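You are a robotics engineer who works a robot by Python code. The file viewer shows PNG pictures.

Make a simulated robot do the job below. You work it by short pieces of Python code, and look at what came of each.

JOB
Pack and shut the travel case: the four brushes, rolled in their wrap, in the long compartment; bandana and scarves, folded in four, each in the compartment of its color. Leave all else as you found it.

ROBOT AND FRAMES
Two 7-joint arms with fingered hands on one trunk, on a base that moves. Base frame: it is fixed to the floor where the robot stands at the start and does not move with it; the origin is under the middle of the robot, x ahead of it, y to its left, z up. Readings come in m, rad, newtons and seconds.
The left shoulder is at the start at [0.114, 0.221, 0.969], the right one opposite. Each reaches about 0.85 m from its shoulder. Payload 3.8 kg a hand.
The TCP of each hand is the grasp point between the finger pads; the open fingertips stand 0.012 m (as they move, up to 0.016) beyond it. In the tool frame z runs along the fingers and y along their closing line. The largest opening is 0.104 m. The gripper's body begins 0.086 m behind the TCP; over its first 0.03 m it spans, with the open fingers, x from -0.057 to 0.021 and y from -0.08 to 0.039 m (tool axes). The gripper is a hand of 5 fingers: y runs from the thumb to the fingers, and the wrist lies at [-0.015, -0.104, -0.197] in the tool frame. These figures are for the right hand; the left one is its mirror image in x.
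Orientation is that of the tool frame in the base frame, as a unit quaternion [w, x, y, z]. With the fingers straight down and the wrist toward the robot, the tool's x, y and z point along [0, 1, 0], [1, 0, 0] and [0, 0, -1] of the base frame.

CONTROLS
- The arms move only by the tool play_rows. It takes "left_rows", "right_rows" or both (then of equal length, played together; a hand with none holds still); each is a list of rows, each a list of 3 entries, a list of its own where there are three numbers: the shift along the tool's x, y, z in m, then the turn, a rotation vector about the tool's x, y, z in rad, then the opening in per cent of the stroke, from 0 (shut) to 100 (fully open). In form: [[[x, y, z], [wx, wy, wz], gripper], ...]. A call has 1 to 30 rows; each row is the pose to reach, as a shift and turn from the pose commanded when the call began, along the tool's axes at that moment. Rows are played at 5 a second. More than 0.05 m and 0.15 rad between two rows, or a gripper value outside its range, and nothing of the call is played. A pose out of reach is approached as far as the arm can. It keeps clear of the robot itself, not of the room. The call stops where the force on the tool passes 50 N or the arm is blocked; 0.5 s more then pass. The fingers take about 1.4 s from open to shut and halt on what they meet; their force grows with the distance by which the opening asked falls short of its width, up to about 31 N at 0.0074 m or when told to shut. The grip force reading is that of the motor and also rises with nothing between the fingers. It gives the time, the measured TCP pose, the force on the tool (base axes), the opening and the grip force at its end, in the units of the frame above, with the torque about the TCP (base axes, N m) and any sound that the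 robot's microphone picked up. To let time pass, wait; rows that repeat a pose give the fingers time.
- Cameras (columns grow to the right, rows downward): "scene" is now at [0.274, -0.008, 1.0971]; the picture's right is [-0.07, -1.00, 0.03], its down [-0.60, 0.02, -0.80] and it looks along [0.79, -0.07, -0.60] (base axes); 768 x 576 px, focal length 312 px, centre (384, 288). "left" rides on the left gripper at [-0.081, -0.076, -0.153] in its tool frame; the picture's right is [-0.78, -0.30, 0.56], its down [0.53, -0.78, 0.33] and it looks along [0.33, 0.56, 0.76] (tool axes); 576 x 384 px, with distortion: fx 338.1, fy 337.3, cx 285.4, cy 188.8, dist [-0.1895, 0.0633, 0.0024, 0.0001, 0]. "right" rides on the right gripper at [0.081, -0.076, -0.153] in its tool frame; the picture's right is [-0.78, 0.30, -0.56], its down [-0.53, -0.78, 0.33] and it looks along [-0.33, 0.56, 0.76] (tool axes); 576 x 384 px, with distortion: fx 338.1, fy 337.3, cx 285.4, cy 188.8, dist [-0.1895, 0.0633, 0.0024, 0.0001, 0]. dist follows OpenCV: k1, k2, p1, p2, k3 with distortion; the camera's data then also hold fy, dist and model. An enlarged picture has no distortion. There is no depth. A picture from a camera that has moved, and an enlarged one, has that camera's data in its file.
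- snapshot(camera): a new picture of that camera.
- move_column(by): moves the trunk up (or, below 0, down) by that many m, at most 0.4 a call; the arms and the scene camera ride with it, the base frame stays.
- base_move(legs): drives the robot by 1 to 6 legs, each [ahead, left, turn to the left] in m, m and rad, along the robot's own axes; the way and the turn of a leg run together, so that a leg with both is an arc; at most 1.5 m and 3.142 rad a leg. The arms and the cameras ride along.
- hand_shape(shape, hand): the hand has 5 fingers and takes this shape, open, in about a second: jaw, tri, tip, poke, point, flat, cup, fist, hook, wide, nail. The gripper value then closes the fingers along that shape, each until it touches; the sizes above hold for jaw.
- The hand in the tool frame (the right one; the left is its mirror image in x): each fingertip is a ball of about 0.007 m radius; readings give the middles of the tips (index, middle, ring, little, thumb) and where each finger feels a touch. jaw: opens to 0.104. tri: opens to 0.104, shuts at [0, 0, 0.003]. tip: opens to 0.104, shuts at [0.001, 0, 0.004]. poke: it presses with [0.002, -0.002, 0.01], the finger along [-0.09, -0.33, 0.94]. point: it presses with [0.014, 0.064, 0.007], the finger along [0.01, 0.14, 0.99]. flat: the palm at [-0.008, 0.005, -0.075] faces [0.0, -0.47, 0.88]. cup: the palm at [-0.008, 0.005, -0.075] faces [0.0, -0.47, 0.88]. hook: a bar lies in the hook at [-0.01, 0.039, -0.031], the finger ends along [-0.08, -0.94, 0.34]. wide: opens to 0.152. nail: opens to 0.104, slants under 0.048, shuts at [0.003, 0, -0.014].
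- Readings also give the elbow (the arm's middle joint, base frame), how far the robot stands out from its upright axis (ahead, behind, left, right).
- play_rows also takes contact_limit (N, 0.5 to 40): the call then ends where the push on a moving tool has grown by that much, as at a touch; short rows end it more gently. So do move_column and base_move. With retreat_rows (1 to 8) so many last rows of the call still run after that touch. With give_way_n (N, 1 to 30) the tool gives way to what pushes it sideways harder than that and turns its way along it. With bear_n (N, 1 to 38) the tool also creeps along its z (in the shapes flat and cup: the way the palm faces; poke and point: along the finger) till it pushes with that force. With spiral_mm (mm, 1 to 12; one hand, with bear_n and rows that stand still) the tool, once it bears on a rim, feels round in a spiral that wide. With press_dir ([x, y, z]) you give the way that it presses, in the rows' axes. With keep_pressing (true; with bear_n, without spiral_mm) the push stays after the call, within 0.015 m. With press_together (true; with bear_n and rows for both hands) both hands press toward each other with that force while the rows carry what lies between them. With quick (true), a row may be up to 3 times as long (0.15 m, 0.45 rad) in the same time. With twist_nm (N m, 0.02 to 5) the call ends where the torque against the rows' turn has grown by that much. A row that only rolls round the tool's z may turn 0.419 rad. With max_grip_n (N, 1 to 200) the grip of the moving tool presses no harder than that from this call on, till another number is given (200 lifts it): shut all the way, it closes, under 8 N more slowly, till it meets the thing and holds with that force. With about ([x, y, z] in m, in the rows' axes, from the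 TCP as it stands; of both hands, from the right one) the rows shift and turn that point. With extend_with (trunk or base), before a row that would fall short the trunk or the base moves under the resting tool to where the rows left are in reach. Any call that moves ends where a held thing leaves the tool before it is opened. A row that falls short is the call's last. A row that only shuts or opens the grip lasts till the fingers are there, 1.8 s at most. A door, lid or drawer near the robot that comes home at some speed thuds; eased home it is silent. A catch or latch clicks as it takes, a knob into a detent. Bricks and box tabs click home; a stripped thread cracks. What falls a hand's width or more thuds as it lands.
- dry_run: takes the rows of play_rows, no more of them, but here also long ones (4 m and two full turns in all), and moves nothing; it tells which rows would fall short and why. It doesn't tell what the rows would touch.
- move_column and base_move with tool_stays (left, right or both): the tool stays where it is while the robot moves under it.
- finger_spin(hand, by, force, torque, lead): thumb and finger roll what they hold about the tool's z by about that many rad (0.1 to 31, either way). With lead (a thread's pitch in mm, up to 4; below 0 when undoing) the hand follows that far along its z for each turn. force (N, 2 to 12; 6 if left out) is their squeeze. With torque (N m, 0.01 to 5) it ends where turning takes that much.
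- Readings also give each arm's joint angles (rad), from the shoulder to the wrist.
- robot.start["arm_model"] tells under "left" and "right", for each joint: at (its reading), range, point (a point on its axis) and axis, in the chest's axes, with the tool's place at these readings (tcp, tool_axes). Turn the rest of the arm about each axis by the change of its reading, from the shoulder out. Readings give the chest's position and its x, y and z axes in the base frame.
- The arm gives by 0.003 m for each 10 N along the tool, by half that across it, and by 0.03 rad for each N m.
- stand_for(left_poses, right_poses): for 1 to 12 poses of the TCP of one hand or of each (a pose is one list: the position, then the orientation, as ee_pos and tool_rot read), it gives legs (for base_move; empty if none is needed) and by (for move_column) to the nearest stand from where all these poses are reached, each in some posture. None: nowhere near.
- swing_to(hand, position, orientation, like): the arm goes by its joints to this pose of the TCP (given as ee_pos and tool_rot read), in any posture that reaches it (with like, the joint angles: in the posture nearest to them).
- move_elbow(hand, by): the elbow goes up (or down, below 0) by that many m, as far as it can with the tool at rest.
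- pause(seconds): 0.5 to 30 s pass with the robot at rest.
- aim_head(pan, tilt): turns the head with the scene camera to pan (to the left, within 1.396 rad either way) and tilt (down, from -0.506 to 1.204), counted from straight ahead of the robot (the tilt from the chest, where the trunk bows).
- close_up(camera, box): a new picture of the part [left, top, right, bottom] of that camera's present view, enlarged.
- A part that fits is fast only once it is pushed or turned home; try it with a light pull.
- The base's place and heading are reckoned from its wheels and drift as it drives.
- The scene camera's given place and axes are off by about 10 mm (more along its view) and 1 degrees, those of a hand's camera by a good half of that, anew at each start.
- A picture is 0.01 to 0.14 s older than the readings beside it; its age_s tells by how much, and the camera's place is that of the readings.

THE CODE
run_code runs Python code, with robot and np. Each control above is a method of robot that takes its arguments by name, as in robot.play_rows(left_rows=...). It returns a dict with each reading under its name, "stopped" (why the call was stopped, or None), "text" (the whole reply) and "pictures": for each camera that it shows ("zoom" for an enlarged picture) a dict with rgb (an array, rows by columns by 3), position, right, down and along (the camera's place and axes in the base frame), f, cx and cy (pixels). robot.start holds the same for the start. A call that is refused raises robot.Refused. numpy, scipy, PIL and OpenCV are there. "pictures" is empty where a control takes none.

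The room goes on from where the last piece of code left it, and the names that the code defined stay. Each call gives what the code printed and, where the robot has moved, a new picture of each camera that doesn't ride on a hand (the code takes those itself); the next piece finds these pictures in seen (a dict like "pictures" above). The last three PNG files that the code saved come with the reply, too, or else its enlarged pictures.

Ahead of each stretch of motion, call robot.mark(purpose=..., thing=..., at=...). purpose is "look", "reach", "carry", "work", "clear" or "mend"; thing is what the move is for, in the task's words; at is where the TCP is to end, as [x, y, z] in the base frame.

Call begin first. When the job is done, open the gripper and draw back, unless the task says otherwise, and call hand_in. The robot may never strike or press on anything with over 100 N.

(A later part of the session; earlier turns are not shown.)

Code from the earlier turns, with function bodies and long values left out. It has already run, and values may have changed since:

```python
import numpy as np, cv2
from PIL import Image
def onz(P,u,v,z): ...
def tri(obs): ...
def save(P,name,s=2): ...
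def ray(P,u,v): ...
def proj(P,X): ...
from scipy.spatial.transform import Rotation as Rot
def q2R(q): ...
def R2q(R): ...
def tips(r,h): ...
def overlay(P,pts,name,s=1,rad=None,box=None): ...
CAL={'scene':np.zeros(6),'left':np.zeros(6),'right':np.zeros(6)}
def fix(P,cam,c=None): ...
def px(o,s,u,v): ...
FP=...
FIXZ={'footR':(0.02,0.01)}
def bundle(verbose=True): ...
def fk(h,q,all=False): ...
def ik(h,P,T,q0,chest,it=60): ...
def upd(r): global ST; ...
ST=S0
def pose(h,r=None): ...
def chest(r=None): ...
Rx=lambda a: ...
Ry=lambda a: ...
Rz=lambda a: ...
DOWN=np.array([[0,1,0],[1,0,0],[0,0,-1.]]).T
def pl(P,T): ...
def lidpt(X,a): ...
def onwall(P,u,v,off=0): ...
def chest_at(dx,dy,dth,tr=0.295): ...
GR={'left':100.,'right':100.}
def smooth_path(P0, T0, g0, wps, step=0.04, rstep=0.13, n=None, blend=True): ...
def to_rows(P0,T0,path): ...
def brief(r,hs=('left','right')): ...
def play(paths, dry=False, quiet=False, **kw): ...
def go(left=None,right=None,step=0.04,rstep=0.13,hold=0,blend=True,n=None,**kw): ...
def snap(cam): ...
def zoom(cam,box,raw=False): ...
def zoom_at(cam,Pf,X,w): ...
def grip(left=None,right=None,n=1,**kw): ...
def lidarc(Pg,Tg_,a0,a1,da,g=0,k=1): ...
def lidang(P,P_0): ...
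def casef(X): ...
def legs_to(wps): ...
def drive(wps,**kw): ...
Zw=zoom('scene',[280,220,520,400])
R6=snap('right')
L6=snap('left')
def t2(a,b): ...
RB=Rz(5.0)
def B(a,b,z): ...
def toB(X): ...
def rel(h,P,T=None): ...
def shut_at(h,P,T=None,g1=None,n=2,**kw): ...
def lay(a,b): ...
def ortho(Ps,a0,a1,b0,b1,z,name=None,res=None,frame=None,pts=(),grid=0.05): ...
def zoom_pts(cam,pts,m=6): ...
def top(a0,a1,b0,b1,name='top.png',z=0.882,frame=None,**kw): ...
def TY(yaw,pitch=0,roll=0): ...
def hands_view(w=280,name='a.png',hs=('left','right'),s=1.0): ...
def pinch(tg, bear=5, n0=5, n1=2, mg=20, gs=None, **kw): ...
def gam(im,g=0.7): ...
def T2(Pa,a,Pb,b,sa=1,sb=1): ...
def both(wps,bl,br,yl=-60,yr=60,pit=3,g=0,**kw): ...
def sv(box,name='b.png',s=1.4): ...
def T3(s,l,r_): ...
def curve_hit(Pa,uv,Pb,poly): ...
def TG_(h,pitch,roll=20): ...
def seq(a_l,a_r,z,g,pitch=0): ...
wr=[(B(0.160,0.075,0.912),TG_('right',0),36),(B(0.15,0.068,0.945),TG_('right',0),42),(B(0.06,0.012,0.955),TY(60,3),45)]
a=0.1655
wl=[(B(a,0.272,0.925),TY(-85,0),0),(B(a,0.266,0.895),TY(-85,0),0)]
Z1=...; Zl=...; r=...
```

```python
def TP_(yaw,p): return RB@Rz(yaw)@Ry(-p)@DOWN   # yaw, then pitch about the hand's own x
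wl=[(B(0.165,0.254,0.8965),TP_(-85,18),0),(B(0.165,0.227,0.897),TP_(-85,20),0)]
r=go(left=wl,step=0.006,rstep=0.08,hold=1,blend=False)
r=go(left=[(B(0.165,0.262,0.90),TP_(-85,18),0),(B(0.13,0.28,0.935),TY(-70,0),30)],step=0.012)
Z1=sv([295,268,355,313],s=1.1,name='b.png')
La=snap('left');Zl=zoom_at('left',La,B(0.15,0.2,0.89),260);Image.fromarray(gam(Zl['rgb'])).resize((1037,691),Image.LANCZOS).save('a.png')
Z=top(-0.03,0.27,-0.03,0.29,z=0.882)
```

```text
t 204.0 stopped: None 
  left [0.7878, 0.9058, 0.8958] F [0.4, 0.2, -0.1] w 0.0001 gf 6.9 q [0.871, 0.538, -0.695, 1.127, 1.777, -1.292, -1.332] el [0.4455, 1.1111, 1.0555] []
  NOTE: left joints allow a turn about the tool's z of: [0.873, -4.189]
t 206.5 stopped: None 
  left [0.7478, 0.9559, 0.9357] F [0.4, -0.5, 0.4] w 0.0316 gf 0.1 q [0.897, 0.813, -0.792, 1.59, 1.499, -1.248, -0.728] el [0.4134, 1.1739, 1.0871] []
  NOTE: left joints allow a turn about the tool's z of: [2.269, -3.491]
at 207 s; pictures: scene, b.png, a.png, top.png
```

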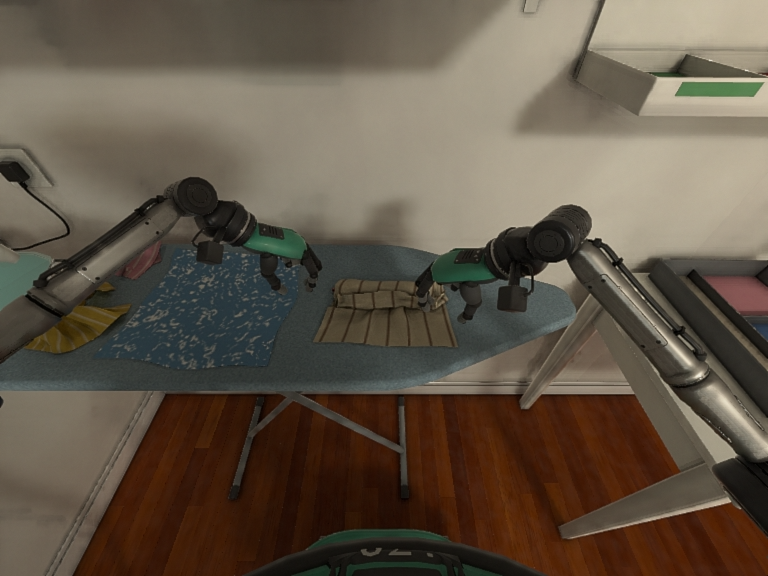

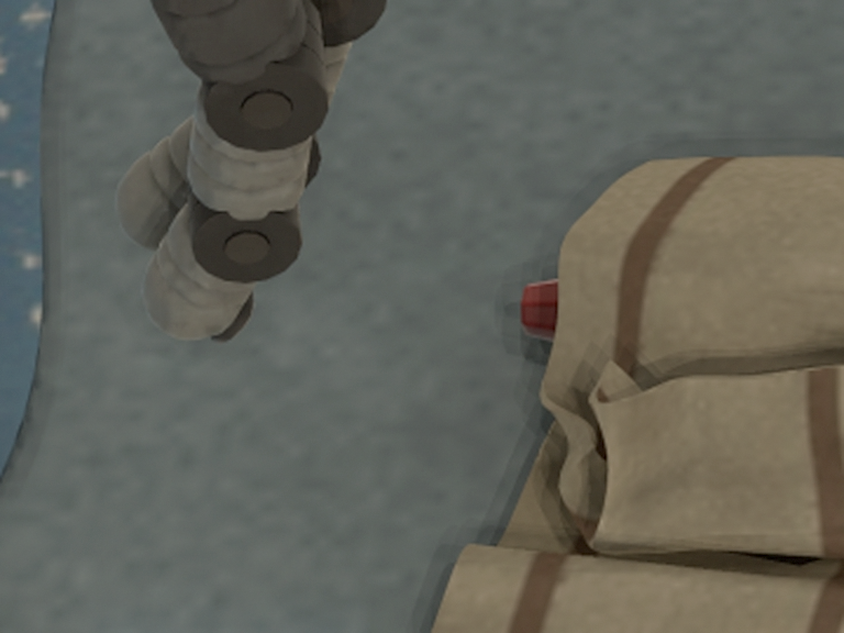

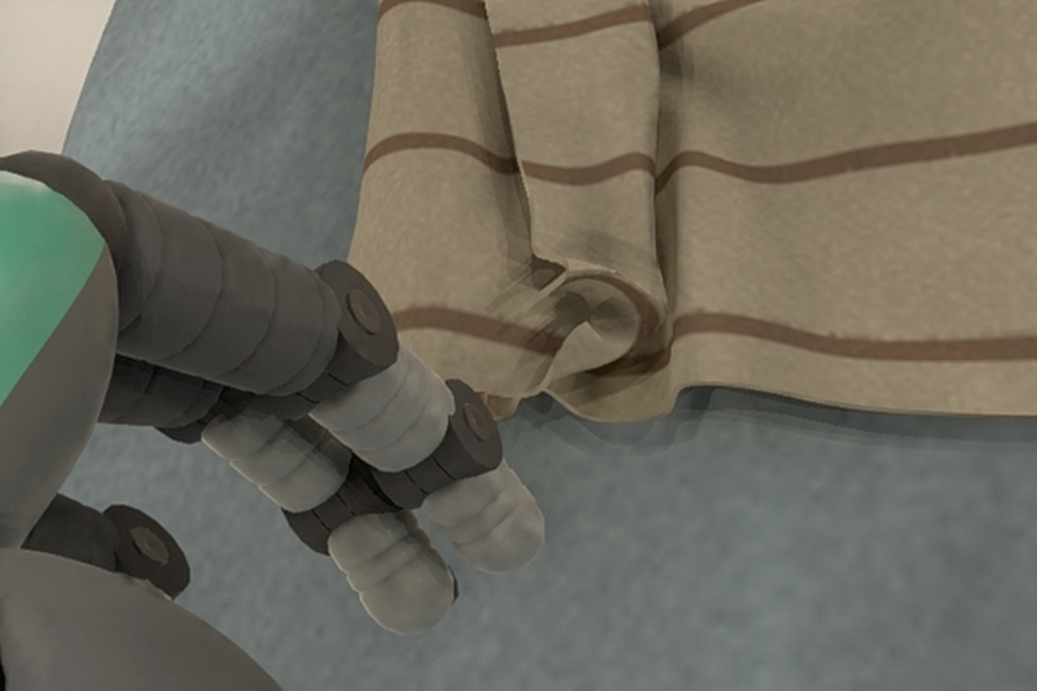

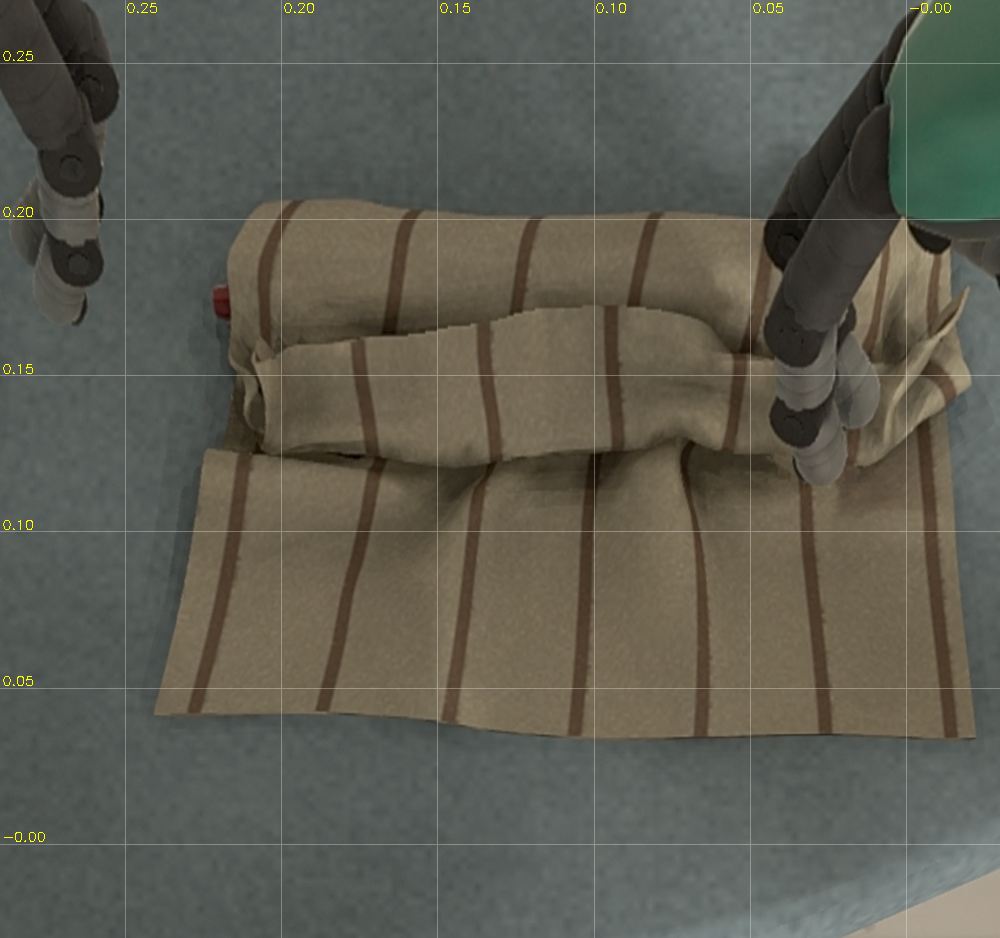

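```python
robot.mark(purpose='mend',thing='wrap (open the flap to set the brushes right)',at=list(B(0.14,-0.005,0.90)))
r=go(left=[(B(0.138,0.208,0.94),TY(-70,0),36)],right=[(B(0.138,-0.005,0.94),TY(70,0),36)],step=0.02,hold=1)
Z1=zoom('scene',[315,268,379,316]);Z2=zoom('scene',[405,268,469,316])
Image.fromarray(gam(np.hstack([Z1['rgb'],Z2['rgb']]))).save('b.png')
Zl=zoom_at('left',snap('left'),B(0.14,0.205,0.895),200);Zr=zoom_at('right',snap('right'),B(0.14,0.0,0.895),200)
Image.fromarray(gam(np.hstack([Zl['rgb'],Zr['rgb']]))).resize((1728,576),Image.LANCZOS).save('a.png')
```

```text
t 208.3 stopped: None 
  left [0.7632, 0.8862, 0.9402] F [-0.3, 0.2, 0.8] w 0.0376 gf 0.0 q [0.963, 0.654, -0.857, 1.564, 1.388, -1.244, -0.595] el [0.4459, 1.1389, 1.0835] []
  right [0.7805, 0.674, 0.9437] F [0.1, -0.6, -0.7] w 0.0381 gf 0.2 q [0.771, 0.52, -0.541, 1.595, 1.192, -1.436, -0.649] el [0.5018, 0.4077, 1.0381] []
  NOTE: left joints allow a turn about the tool's z of: [2.269, -2.094] | right joints allow a turn about the tool's z of: [2.443, -2.269]
at 208 s; pictures: scene, b.png, a.png
```

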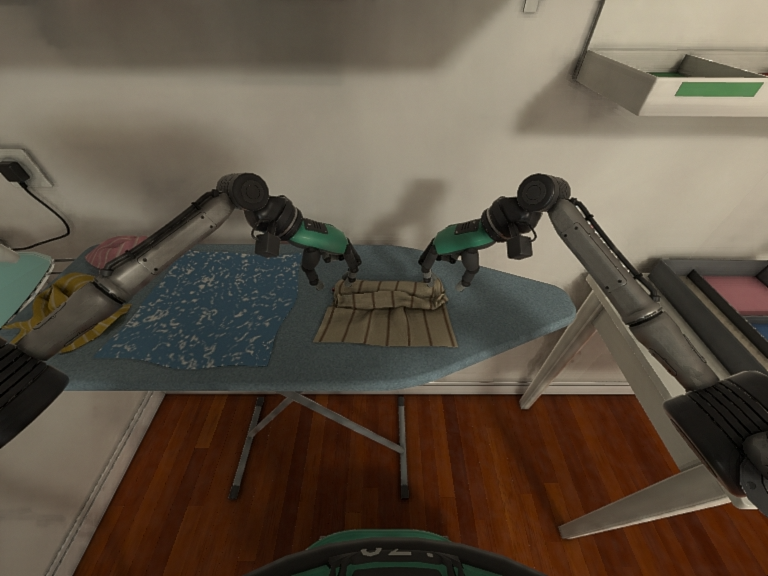

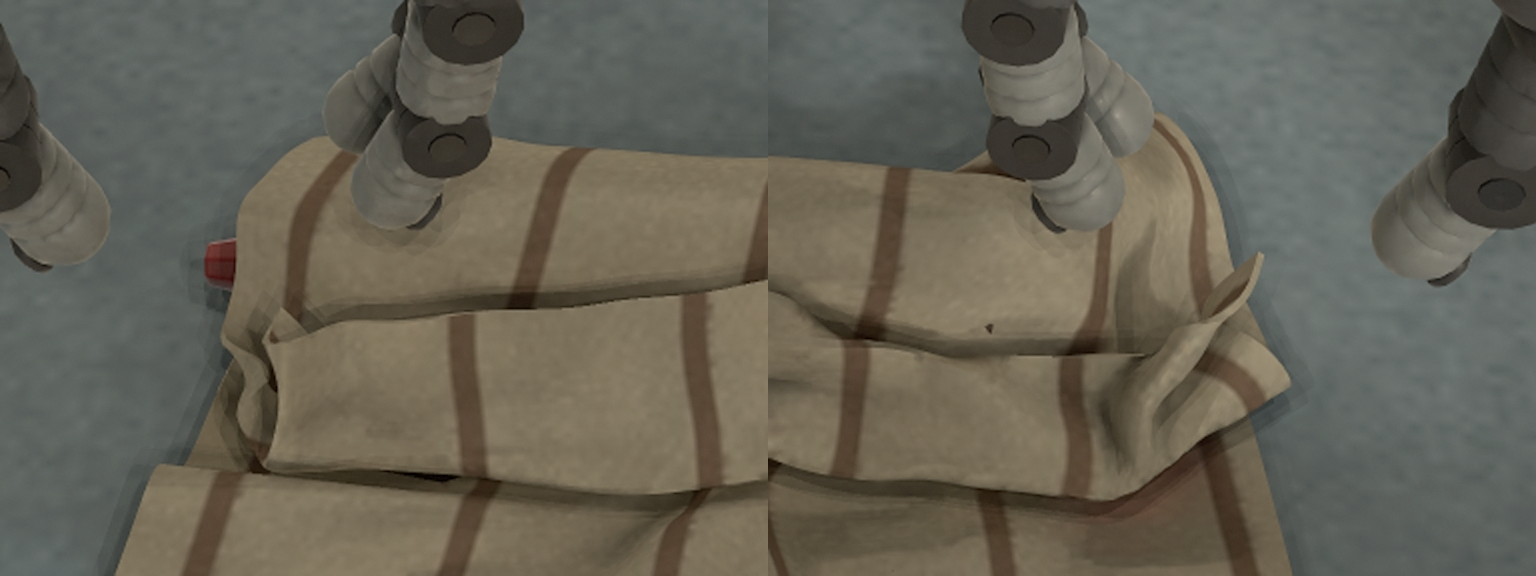

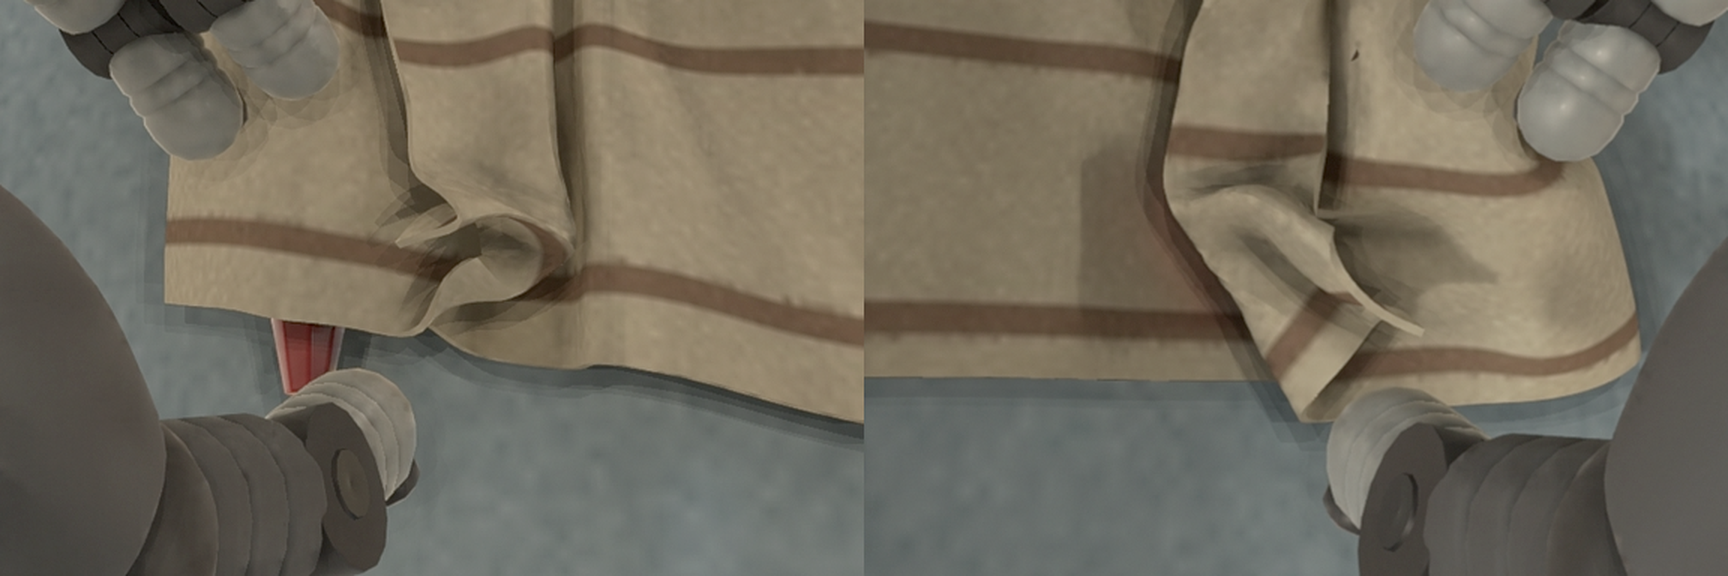

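```python
for a,b in[((283,309),(398,243)),((272,343),(462,221)),((266,465),(574,248)),((205,262),(300,393)),((460,314),(396,54))]: print('L',T2(Z1,a,Zl,b,1,1.5))
for a,b in[((1262,252),(1423,333)),((1290,383),(1305,420)),((1200,322),(1332,228)),((1110,498),(1168,200)),((1070,357),(1326,143))]: print('R',T2(Z2,(a[0]-768,a[1]),Zr,(b[0]-864,b[1]),1,1.5))
```

```text
L (array([0.1383, 0.2022, 0.9062]), [array([-3.1,  4.5]), array([-3.4, -2.2])])
L (array([0.1243, 0.202 , 0.9129]), [array([-4.3,  5.7]), array([-4.6, -3.1])])
L (array([0.1155, 0.2037, 0.8937]), [array([-3.1,  3.3]), array([-2.7, -2.1])])
L (array([0.1677, 0.2202, 0.8877]), [array([-0.1,  0.2]), array([-0.1, -0.1])])
L (array([0.1368, 0.1727, 0.9069]), [array([-2.5,  4.6]), array([-3.3, -1.7])])
R (array([ 0.1477, -0.0109,  0.9145]), [array([-2.2, -3.7]), array([-3. ,  1.8])])
R (array([ 0.1462, -0.0199,  0.8838]), [array([-2.5, -3. ]), array([-2.3,  1.9])])
R (array([0.1324, 0.0015, 0.9145]), [array([-3.8, -6.2]), array([-5.,  3.])])
R (array([0.1234, 0.0122, 0.8793]), [array([-0., -0.]), array([-0.,  0.])])
R (array([0.1405, 0.0196, 0.8966]), [array([-2.7, -4.7]), array([-3.5,  1.9])])
at 208 s; pictures: none, as the robot has not moved
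```

```python
r=go(left=[(B(0.130,0.204,0.925),TY(-80,0),27),(B(0.130,0.204,0.9085),TY(-80,0),27)],right=[(B(0.138,-0.002,0.925),TY(60,0),27),(B(0.138,-0.002,0.909),TY(60,0),27)],step=0.008,hold=2)
r=grip(left=0,right=0,n=2,max_grip_n=15)
r=go(left=[(B(0.138,0.208,0.93),TY(-75,0),0),(B(0.165,0.212,0.955),TY(-68,0),0)],right=[(B(0.143,0.0,0.93),TY(62,0),0),(B(0.167,0.002,0.955),TY(65,0),0)],step=0.011)
Zs=sv([295,235,465,362],s=1.3,name='b.png')
V=hands_view(s=1.2,w=380)
```

```text
t 210.0 stopped: None 
  left [0.7544, 0.8806, 0.9078] F [-0.3, -0.8, 0.6] w 0.027 gf 0.1 q [0.935, 0.616, -0.876, 1.491, 1.445, -1.265, -0.81] el [0.4496, 1.1307, 1.0726] []
  right [0.7807, 0.6757, 0.9065] F [-0.2, 0.0, -0.8] w 0.0284 gf 0.0 q [0.681, 0.525, -0.555, 1.635, 1.059, -1.323, -0.489] el [0.4808, 0.4029, 1.0211] []
  NOTE: left joints allow a turn about the tool's z of: [2.094, -2.269] | right joints allow a turn about the tool's z of: [2.269, -2.443]
t 211.7 stopped: None 
  left [0.7545, 0.8808, 0.908] F [0.5, -0.3, 0.3] w 0.0 gf 14.3 q [0.935, 0.618, -0.876, 1.491, 1.445, -1.265, -0.81] el [0.4496, 1.1307, 1.0726] []
  right [0.7808, 0.6756, 0.9068] F [-0.1, -0.9, -0.2] w 0.0001 gf 15.2 q [0.681, 0.525, -0.555, 1.635, 1.059, -1.323, -0.489] el [0.4808, 0.4029, 1.0211] []
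  NOTE: left joints allow a turn about the tool's z of: [2.094, -2.269] | right joints allow a turn about the tool's z of: [2.269, -2.443]
t 213.9 stopped: None 
  left [0.7891, 0.8922, 0.9556] F [-0.7, -0.6, 0.3] w 0.0 gf 14.7 q [1.023, 0.599, -0.845, 1.452, 1.381, -1.276, -0.606] el [0.4637, 1.1249, 1.0885] []
  right [0.8085, 0.6823, 0.9546] F [0.0, -1.0, -0.2] w 0.0001 gf 14.3 q [0.848, 0.466, -0.559, 1.504, 1.131, -1.422, -0.581] el [0.5156, 0.4227, 1.0459] []
  NOTE: left joints allow a turn about the tool's z of: [1.222, -3.491] | right joints allow a turn about the tool's z of: [2.443, -1.396]
at 217 s; pictures: scene, b.png, a.png
```

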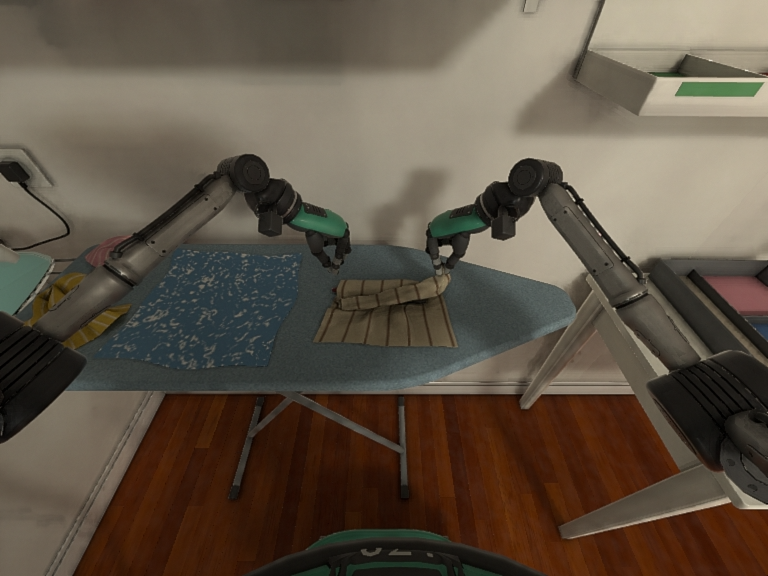

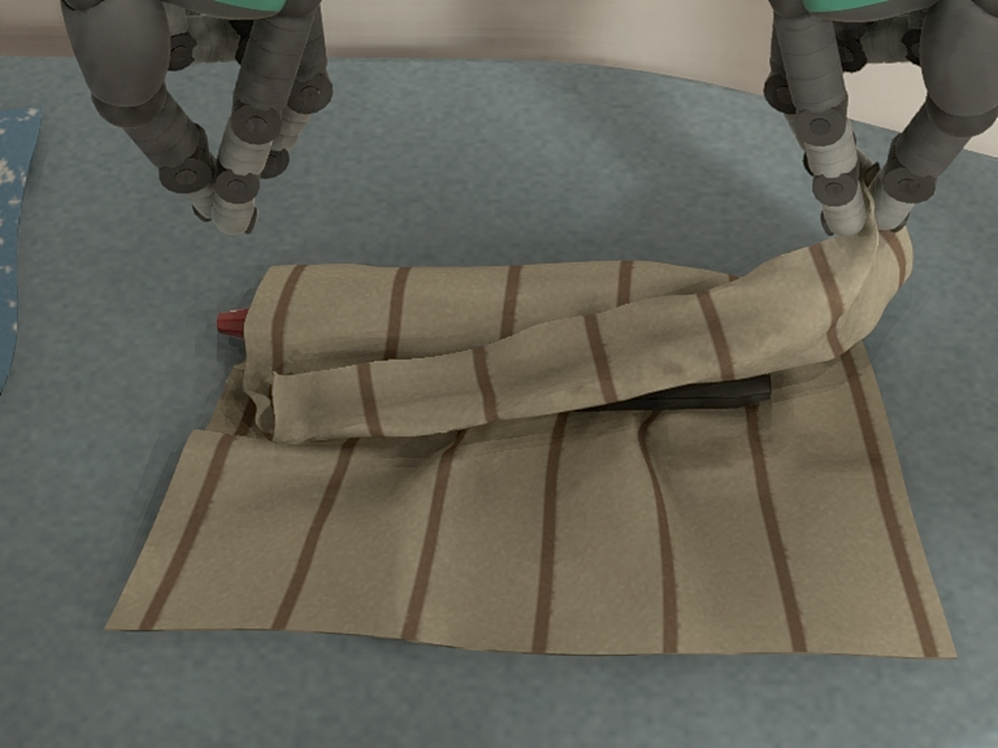

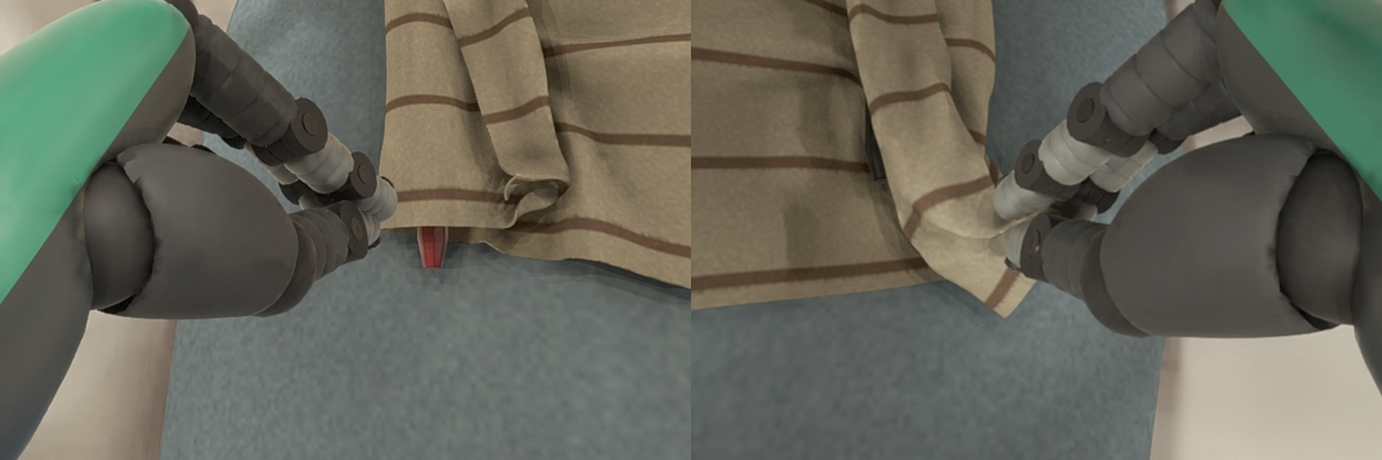

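```python
def unfix(Q,cam):
    if 'raw' in Q: return Q['raw']
    c=CAL[cam];B2=np.array([Q['right'],Q['down'],Q['along']]).T;B_=B2@Rot.from_rotvec(c[3:]).as_matrix().T
    P=dict(Q);P['position']=Q['position']-B_@c[:3];P['right'],P['down'],P['along']=B_.T;return P
R6r,L6r=unfix(R6,'right'),unfix(L6,'left');Zwr=Zw['raw']
w=lambda u,v:((u+.5)/1.4-.5,(v+.5)/1.4-.5);hh=lambda u,v:(u/2-.25,v/2-.25)
FP.update({'wNR':[('scene',Zwr,w(751,650)),('right',R6r,hh(240,545))],'wFR':[('scene',Zwr,w(685,157)),('right',R6r,hh(507,119))],
'wNL':[('scene',Zwr,w(71,648)),('left',L6r,hh(926,464))],'wFL':[('scene',Zwr,w(195,150)),('left',L6r,hh(656,62))],'bFR':[('scene',Zwr,w(100,153)),('left',L6r,hh(596,113))],
'ws2':[('scene',Zwr,w(212,633)),('left',L6r,hh(1035,374))],'ws3':[('scene',Zwr,w(317,631)),('left',L6r,hh(1130,316))],
'ws6':[('scene',Zwr,w(626,640)),('right',R6r,hh(140,473))],'ws5':[('scene',Zwr,w(523,637)),('right',R6r,hh(42,419))],
'wf6':[('scene',Zwr,w(594,157)),('right',R6r,hh(443,74))],'wf5':[('scene',Zwr,w(518,151)),('right',R6r,hh(394,31))]})
for n in('wNR','wFR','wNL','wFL','bFR','ws2','ws3','ws6','ws5','wf6','wf5'): FIXZ[n]=(0.8812,0.0012)
FP['redend']=[('scene',Z1['raw'],(205,262)),('left',Zl['raw'],(300/1.5,393/1.5))]
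FP['hem2']=[('scene',Z1['raw'],(460,314)),('left',Zl['raw'],(396/1.5,54/1.5))]
FP['cornL']=[('scene',Z1['raw'],(283,309)),('left',Zl['raw'],(398/1.5,243/1.5))]
FP['cornR']=[('scene',Z2['raw'],(1262-768,252)),('right',Zr['raw'],((1423-864)/1.5,333/1.5))]
FP['hem6']=[('scene',Z2['raw'],(1070-768,357)),('right',Zr['raw'],((1326-864)/1.5,143/1.5))]
FP['foldR']=[('scene',Z2['raw'],(1290-768,383)),('right',Zr['raw'],((1305-864)/1.5,420/1.5))]
oldCAL={k:v.copy() for k,v in CAL.items()}
XB2=bundle()
for n in('redend','hem2','cornL','cornR','hem6','foldR','wNR','wNL','wFL','wFR'): print(n,toB(XB2[n]))
```

```text
{'scene': array([-0.005 ,  0.007 , -0.0272, -0.0082,  0.0001, -0.0043]), 'left': array([ 0.0038, -0.0034,  0.0083, -0.0002, -0.0036,  0.0007]), 'right': array([-0.0002,  0.0034,  0.0203, -0.0078,  0.0038,  0.0068])} 21.169576246899304
scene [ 1.1 -0.1]; scene [ 1.5 -0.4]; scene [ 1.4 -0. ]; scene [1.1 0.1]; scene [-0.2  0.4]; scene [-1.9  1. ]; scene [-1.8  0.5]; scene [-0.4  0.4]; scene [2.4 0.8]; scene [ 2.9 -1.3]; left [ 0.3 -0.9]; left [ 0.9 -0. ]; left [1.3 0.7]; left [-0.1  0.5]; right [ 1.5 -1. ]; right [ 0.2 -0.8]; right [0.3 0.3]; right [-1.8  0.1]; right [1. 3.]; 
lidNL [0.5254 0.0332 0.8237] [array([ 0.2, -0.3]), array([-0. ,  0.2])]
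lidFL [1.0458 0.081  0.8237] [array([-0.3,  0.3]), array([ 0. , -0.2])]
lidNR [ 0.5514 -0.2649  0.8238] [array([-0.7, -0.6]), array([0.1, 0.8])]
botNR [ 0.5511 -0.264   0.7602] [array([-0.5, -0.1]), array([0.2, 0.4])]
tabNL [0.5054 0.1792 0.7601] [array([0.2, 1.1]), array([ 0.1, -0.2]), array([-0. , -0.7])]
tabFL [1.0454 0.232  0.7599] [array([-0.7,  0.8]), array([-0.9,  1.4]), array([ 1.9, -0.9])]
tabN [0.7652 0.0726 0.8168] [array([ 0.6, -0.2]), array([-0.2,  0.3])]
tabF [0.8065 0.0757 0.8181] [array([ 0.7, -0.2]), array([-0.3,  0.3])]
knob [ 0.539  -0.1322  0.694 ] [array([0.3, 0.5]), array([ 0.1, -0.5])]
plug [ 1.1074 -0.5121  0.9005] [array([-0., -0.]), array([-0.,  0.])]
footR [0.9791 0.7216 0.0225] [array([-0.5,  0.5]), array([-0.1, -0.6]), array([0.3, 0.2])]
btip [0.8586 0.4076 0.8569] [array([ 0. , -0.9]), array([-0.,  1.])]
brend [0.8624 0.5312 0.8868] [array([-0. ,  0.2]), array([-0. , -0.3])]
wNR [0.6401 0.6678 0.8817] [array([-0.1,  1.2]), array([ 0.4, -0.5])]
wFR [0.9372 0.689  0.8812] [array([ 0. , -0.5]), array([-0.3,  0.3])]
wNL [0.6161 0.9287 0.8813] [array([-0.4,  0.5]), array([ 0. , -0.5])]
wFL [0.9167 0.9506 0.8811] [array([-0.3, -0.2]), array([ 0.3, -0.1])]
bFR [0.9091 1.0007 0.8811] [array([-0.5, -0.1]), array([ 0.3, -0.2])]
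ws2 [0.6291 0.8763 0.8808] [array([-0.1, -1. ]), array([0.3, 0.5])]
ws3 [0.6334 0.8357 0.881 ] [array([-0.2, -0.3]), array([0.2, 0. ])]
ws6 [0.6415 0.7154 0.8808] [array([ 0.5, -0.7]), array([-0.4,  0.1])]
ws5 [0.6379 0.7557 0.8815] [array([-0.4,  0.3]), array([0.3, 0. ])]
wf6 [0.9315 0.7373 0.8812] [array([-0. ,  0.3]), array([ 0.1, -0.2])]
wf5 [0.9329 0.7778 0.8811] [array([ 0.3, -0. ]), array([-0.2, -0.2])]
redend [0.7902 0.9009 0.8892] [array([ 2.1, -3.4]), array([0.3, 0.2])]
hem2 [0.763  0.8511 0.9081] [array([-2.4,  5.3]), array([-0.4, -0.2])]
cornL [0.7621 0.8806 0.9072] [array([-3. ,  5.1]), array([-0.4, -0.2])]
cornR [0.7924 0.6688 0.9127] [array([-0.8, -1.4]), array([-0.1,  0.1])]
hem6 [0.7821 0.6988 0.8953] [array([-1.6, -3. ]), array([-0.2,  0.1])]
foldR [0.7912 0.6595 0.8822] [array([0.2, 0.3]), array([ 0., -0.])]
redend [0.167  0.2211 0.8892]
hem2 [0.1356 0.1738 0.9081]
cornL [0.1373 0.2033 0.9072]
cornR [ 0.149  -0.0103  0.9127]
hem6 [0.1413 0.0204 0.8953]
foldR [ 0.147  -0.0195  0.8822]
wNR [-0.0028  0.0019  0.8817]
wNL [-0.004   0.264   0.8813]
wFL [0.2974 0.2596 0.8811]
wFR [ 0.295  -0.0028  0.8812]
at 217 s; pictures: none, as the robot has not moved
```

```python
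print(T2(Zs,(272,374),V['left'],(508,182),1.3,1.2),T2(Zs,(275,441),V['left'],(568,184),1.3,1.2))
r=go(left=[(B(0.130,0.203,0.93),TP_(-80,12),34),(B(0.129,0.203,0.904),TP_(-80,12),34)],step=0.012,hold=2)
V=hands_view(s=1.2,w=260,hs=('left',),name='c.png')
r=pinch({'left':None},bear=1.5,n0=2,n1=4,mg=15)
print(r['left_fingertips'])
r=go(left=[(B(0.138,0.208,0.93),TY(-75,0),0),(B(0.165,0.212,0.955),TY(-68,0),0)],step=0.011)
Zs=sv([295,235,465,362],s=1.3,name='b.png')
V=hands_view(s=1.2,w=380)
```

```text
(array([0.1281, 0.1949, 0.9054]), [array([ 0.9, -0.8]), array([0.9, 0.8])]) (array([0.1108, 0.194 , 0.8907]), [array([-0.3,  0.2]), array([-0.3, -0.3])])
t 221.0 stopped: None 
  left [0.7547, 0.8801, 0.9022] F [-0.2, -0.7, -1.2] w 0.0347 gf 0.0 q [0.806, 0.654, -0.773, 1.489, 1.602, -1.147, -0.983] el [0.4191, 1.1381, 1.0536] []
  NOTE: left joints allow a turn about the tool's z of: [2.094, -3.665]
t 223.8 stopped: None 
  left [0.7542, 0.8782, 0.8998] F [0.7, 0.3, -0.2] w 0.0 gf 14.8 q [0.805, 0.651, -0.775, 1.482, 1.6, -1.143, -0.99] el [0.4254, 1.1357, 1.0529] []
  NOTE: left joints allow a turn about the tool's z of: [2.094, -3.665]
[[-0.0109, 0.0003, 0.0033], [0.0063, 0.0011, 0.0038], [0.0253, -0.0068, -0.0594], [0.0355, -0.007, -0.0659], [-0.0005, -0.0023, 0.003]]
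t 225.9 stopped: None 
  left [0.7884, 0.891, 0.953] F [0.2, 0.0, 0.7] w 0.0 gf 14.9 q [1.023, 0.602, -0.85, 1.454, 1.389, -1.271, -0.607] el [0.4618, 1.126, 1.0917] []
  NOTE: left joints allow a turn about the tool's z of: [1.222, -3.491]
at 229 s; pictures: scene, c.png, b.png, a.png
```

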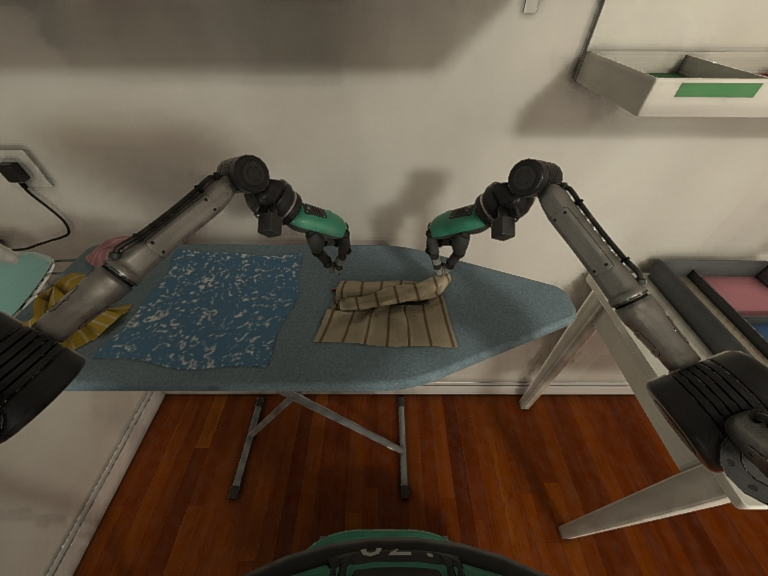

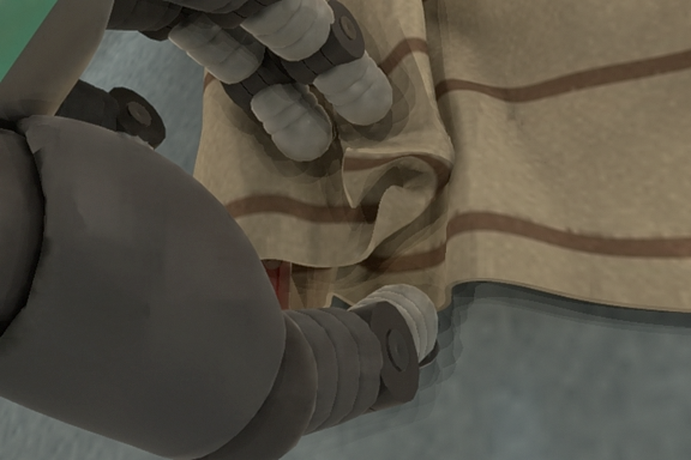

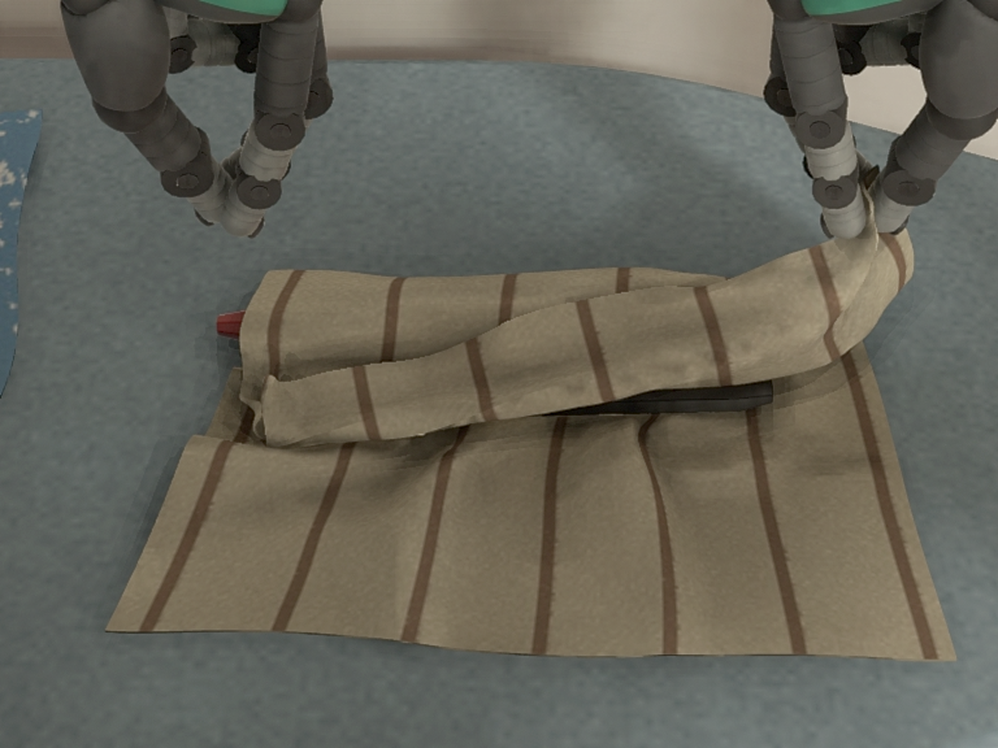

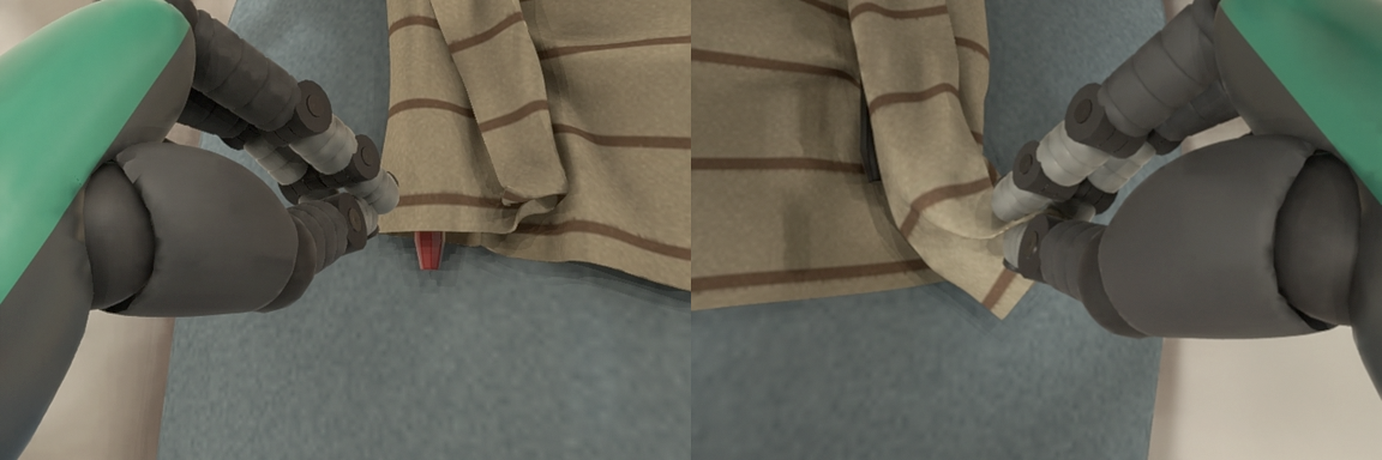

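```python
r=upd(robot.hand_shape(shape='jaw',hand='left'));GR['left']=100.
print(T2(Zs,(268,377),V['left'],(503,189),1.3,1.2),T2(Zs,(270,446),V['left'],(566,194),1.3,1.2),T2(Zs,(192,436),V['left'],(590,260),1.3,1.2))
r=go(left=[(B(0.135,0.20,0.935),TY(-25,0),42),(B(0.127,0.197,0.925),TY(-25,0),40),(B(0.127,0.197,0.9035),TY(-25,0),40)],step=0.008,hold=2)
print([toB(t) for t in tips(ST,'left')[[0,1,2,4]]],r['left_gripper_width'])
V=hands_view(s=1.4,w=260,hs=('left',),name='c.png')
Zs=sv([305,262,385,322],s=1.1,name='b.png')
```

```text
(array([0.1261, 0.197 , 0.9071]), [array([ 1.2, -1.1]), array([1.2, 1.1])]) (array([0.1083, 0.1969, 0.8915]), [array([-0.8,  0.6]), array([-0.7, -0.8])]) (array([0.1015, 0.2215, 0.9035]), [array([-3.6,  2. ]), array([-2.9, -3.7])])
t 234.5 stopped: None 
  left [0.7534, 0.8737, 0.904] F [-0.3, 0.8, 0.8] w 0.0415 gf 0.0 q [0.819, 0.691, -0.934, 1.857, 0.7, -1.18, 0.494] el [0.4192, 1.1438, 1.0576] []
  NOTE: left joints allow a turn about the tool's z of: [3.142, -1.396]
[array([0.1509, 0.1798, 0.9006]), array([0.1582, 0.1951, 0.9002]), array([0.1666, 0.2105, 0.9037]), array([0.1019, 0.2095, 0.9006])] 0.0415
at 235 s; pictures: scene, c.png, b.png
```

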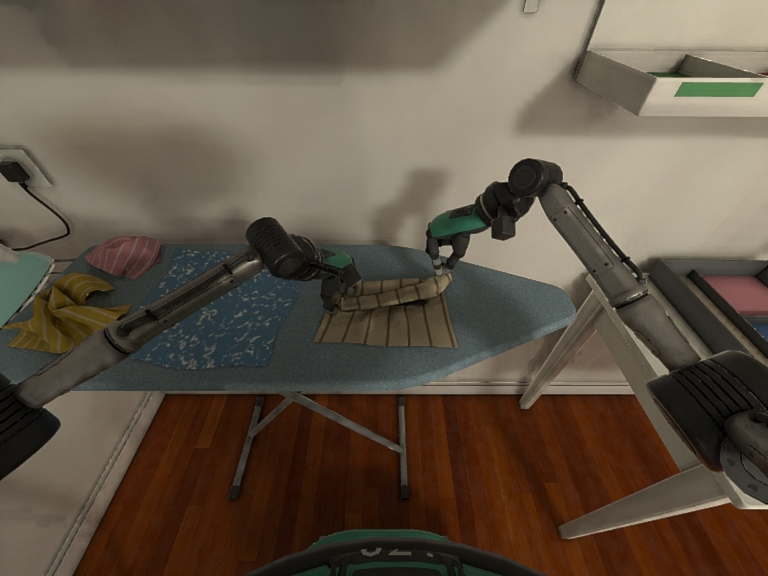

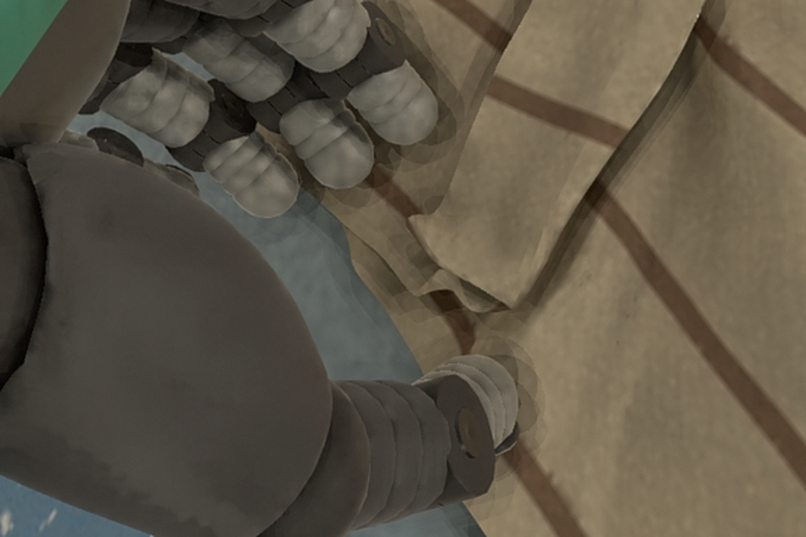

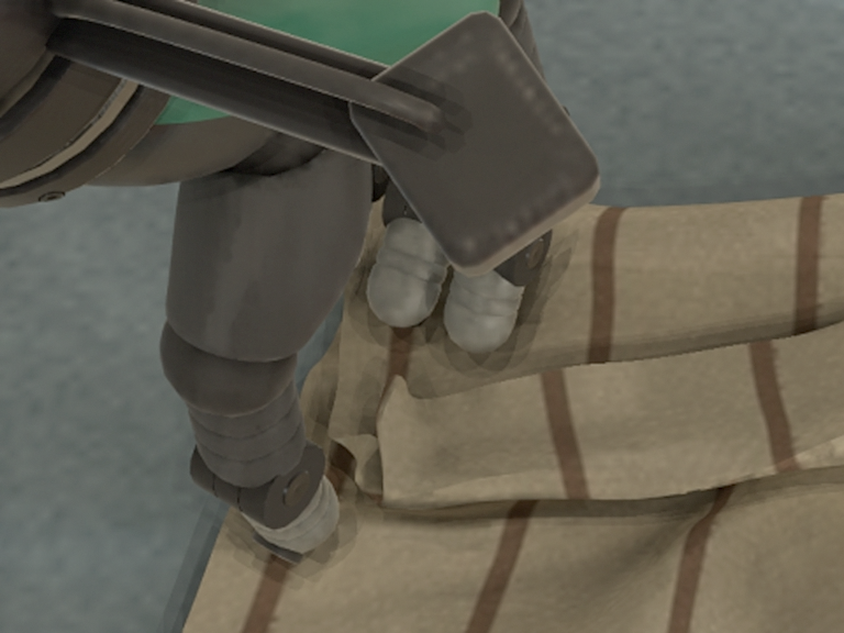

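```python
r=go(left=[(B(0.126,0.191,0.9045),TY(-25,0),40)],step=0.004,hold=1)
r=grip(left=0,n=2,max_grip_n=12)
print(r['left_fingertips'])
V=hands_view(s=1.4,w=260,hs=('left',),name='c.png')
r=go(left=[(B(0.135,0.198,0.925),TY(-35,0),0),(B(0.155,0.203,0.945),TY(-45,0),0)],step=0.011)
Zs=sv([295,235,465,362],s=1.3,name='b.png')
V=hands_view(s=1.2,w=380)
```

```text
t 235.4 stopped: None 
  left [0.7507, 0.8684, 0.9057] F [-0.3, -0.2, 0.1] w 0.0415 gf 0.1 q [0.82, 0.681, -0.937, 1.866, 0.689, -1.192, 0.508] el [0.4175, 1.143, 1.0536] []
  NOTE: left joints allow a turn about the tool's z of: [3.142, -2.618]
t 237.2 stopped: None 
  left [0.7509, 0.8685, 0.9054] F [0.4, 0.2, -0.2] w 0.0 gf 0.2 q [0.82, 0.681, -0.937, 1.864, 0.689, -1.192, 0.508] el [0.4175, 1.143, 1.0536] []
  NOTE: left joints allow a turn about the tool's z of: [3.142, -2.618]
[[-0.0056, 0.0046, 0.0059], [0.0114, 0.0018, 0.005], [0.0281, 0.0037, -0.0001], [0.0432, 0.0059, -0.0122], [-0.0006, -0.0073, 0.0041]]
t 239.1 stopped: None 
  left [0.7809, 0.8824, 0.9447] F [-0.2, -0.1, 0.3] w 0.0 gf 11.7 q [0.962, 0.663, -0.895, 1.674, 1.077, -1.168, -0.024] el [0.4462, 1.1405, 1.0808] []
  NOTE: left joints allow a turn about the tool's z of: [1.745, -3.142]
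at 242 s; pictures: scene, c.png, b.png, a.png
```

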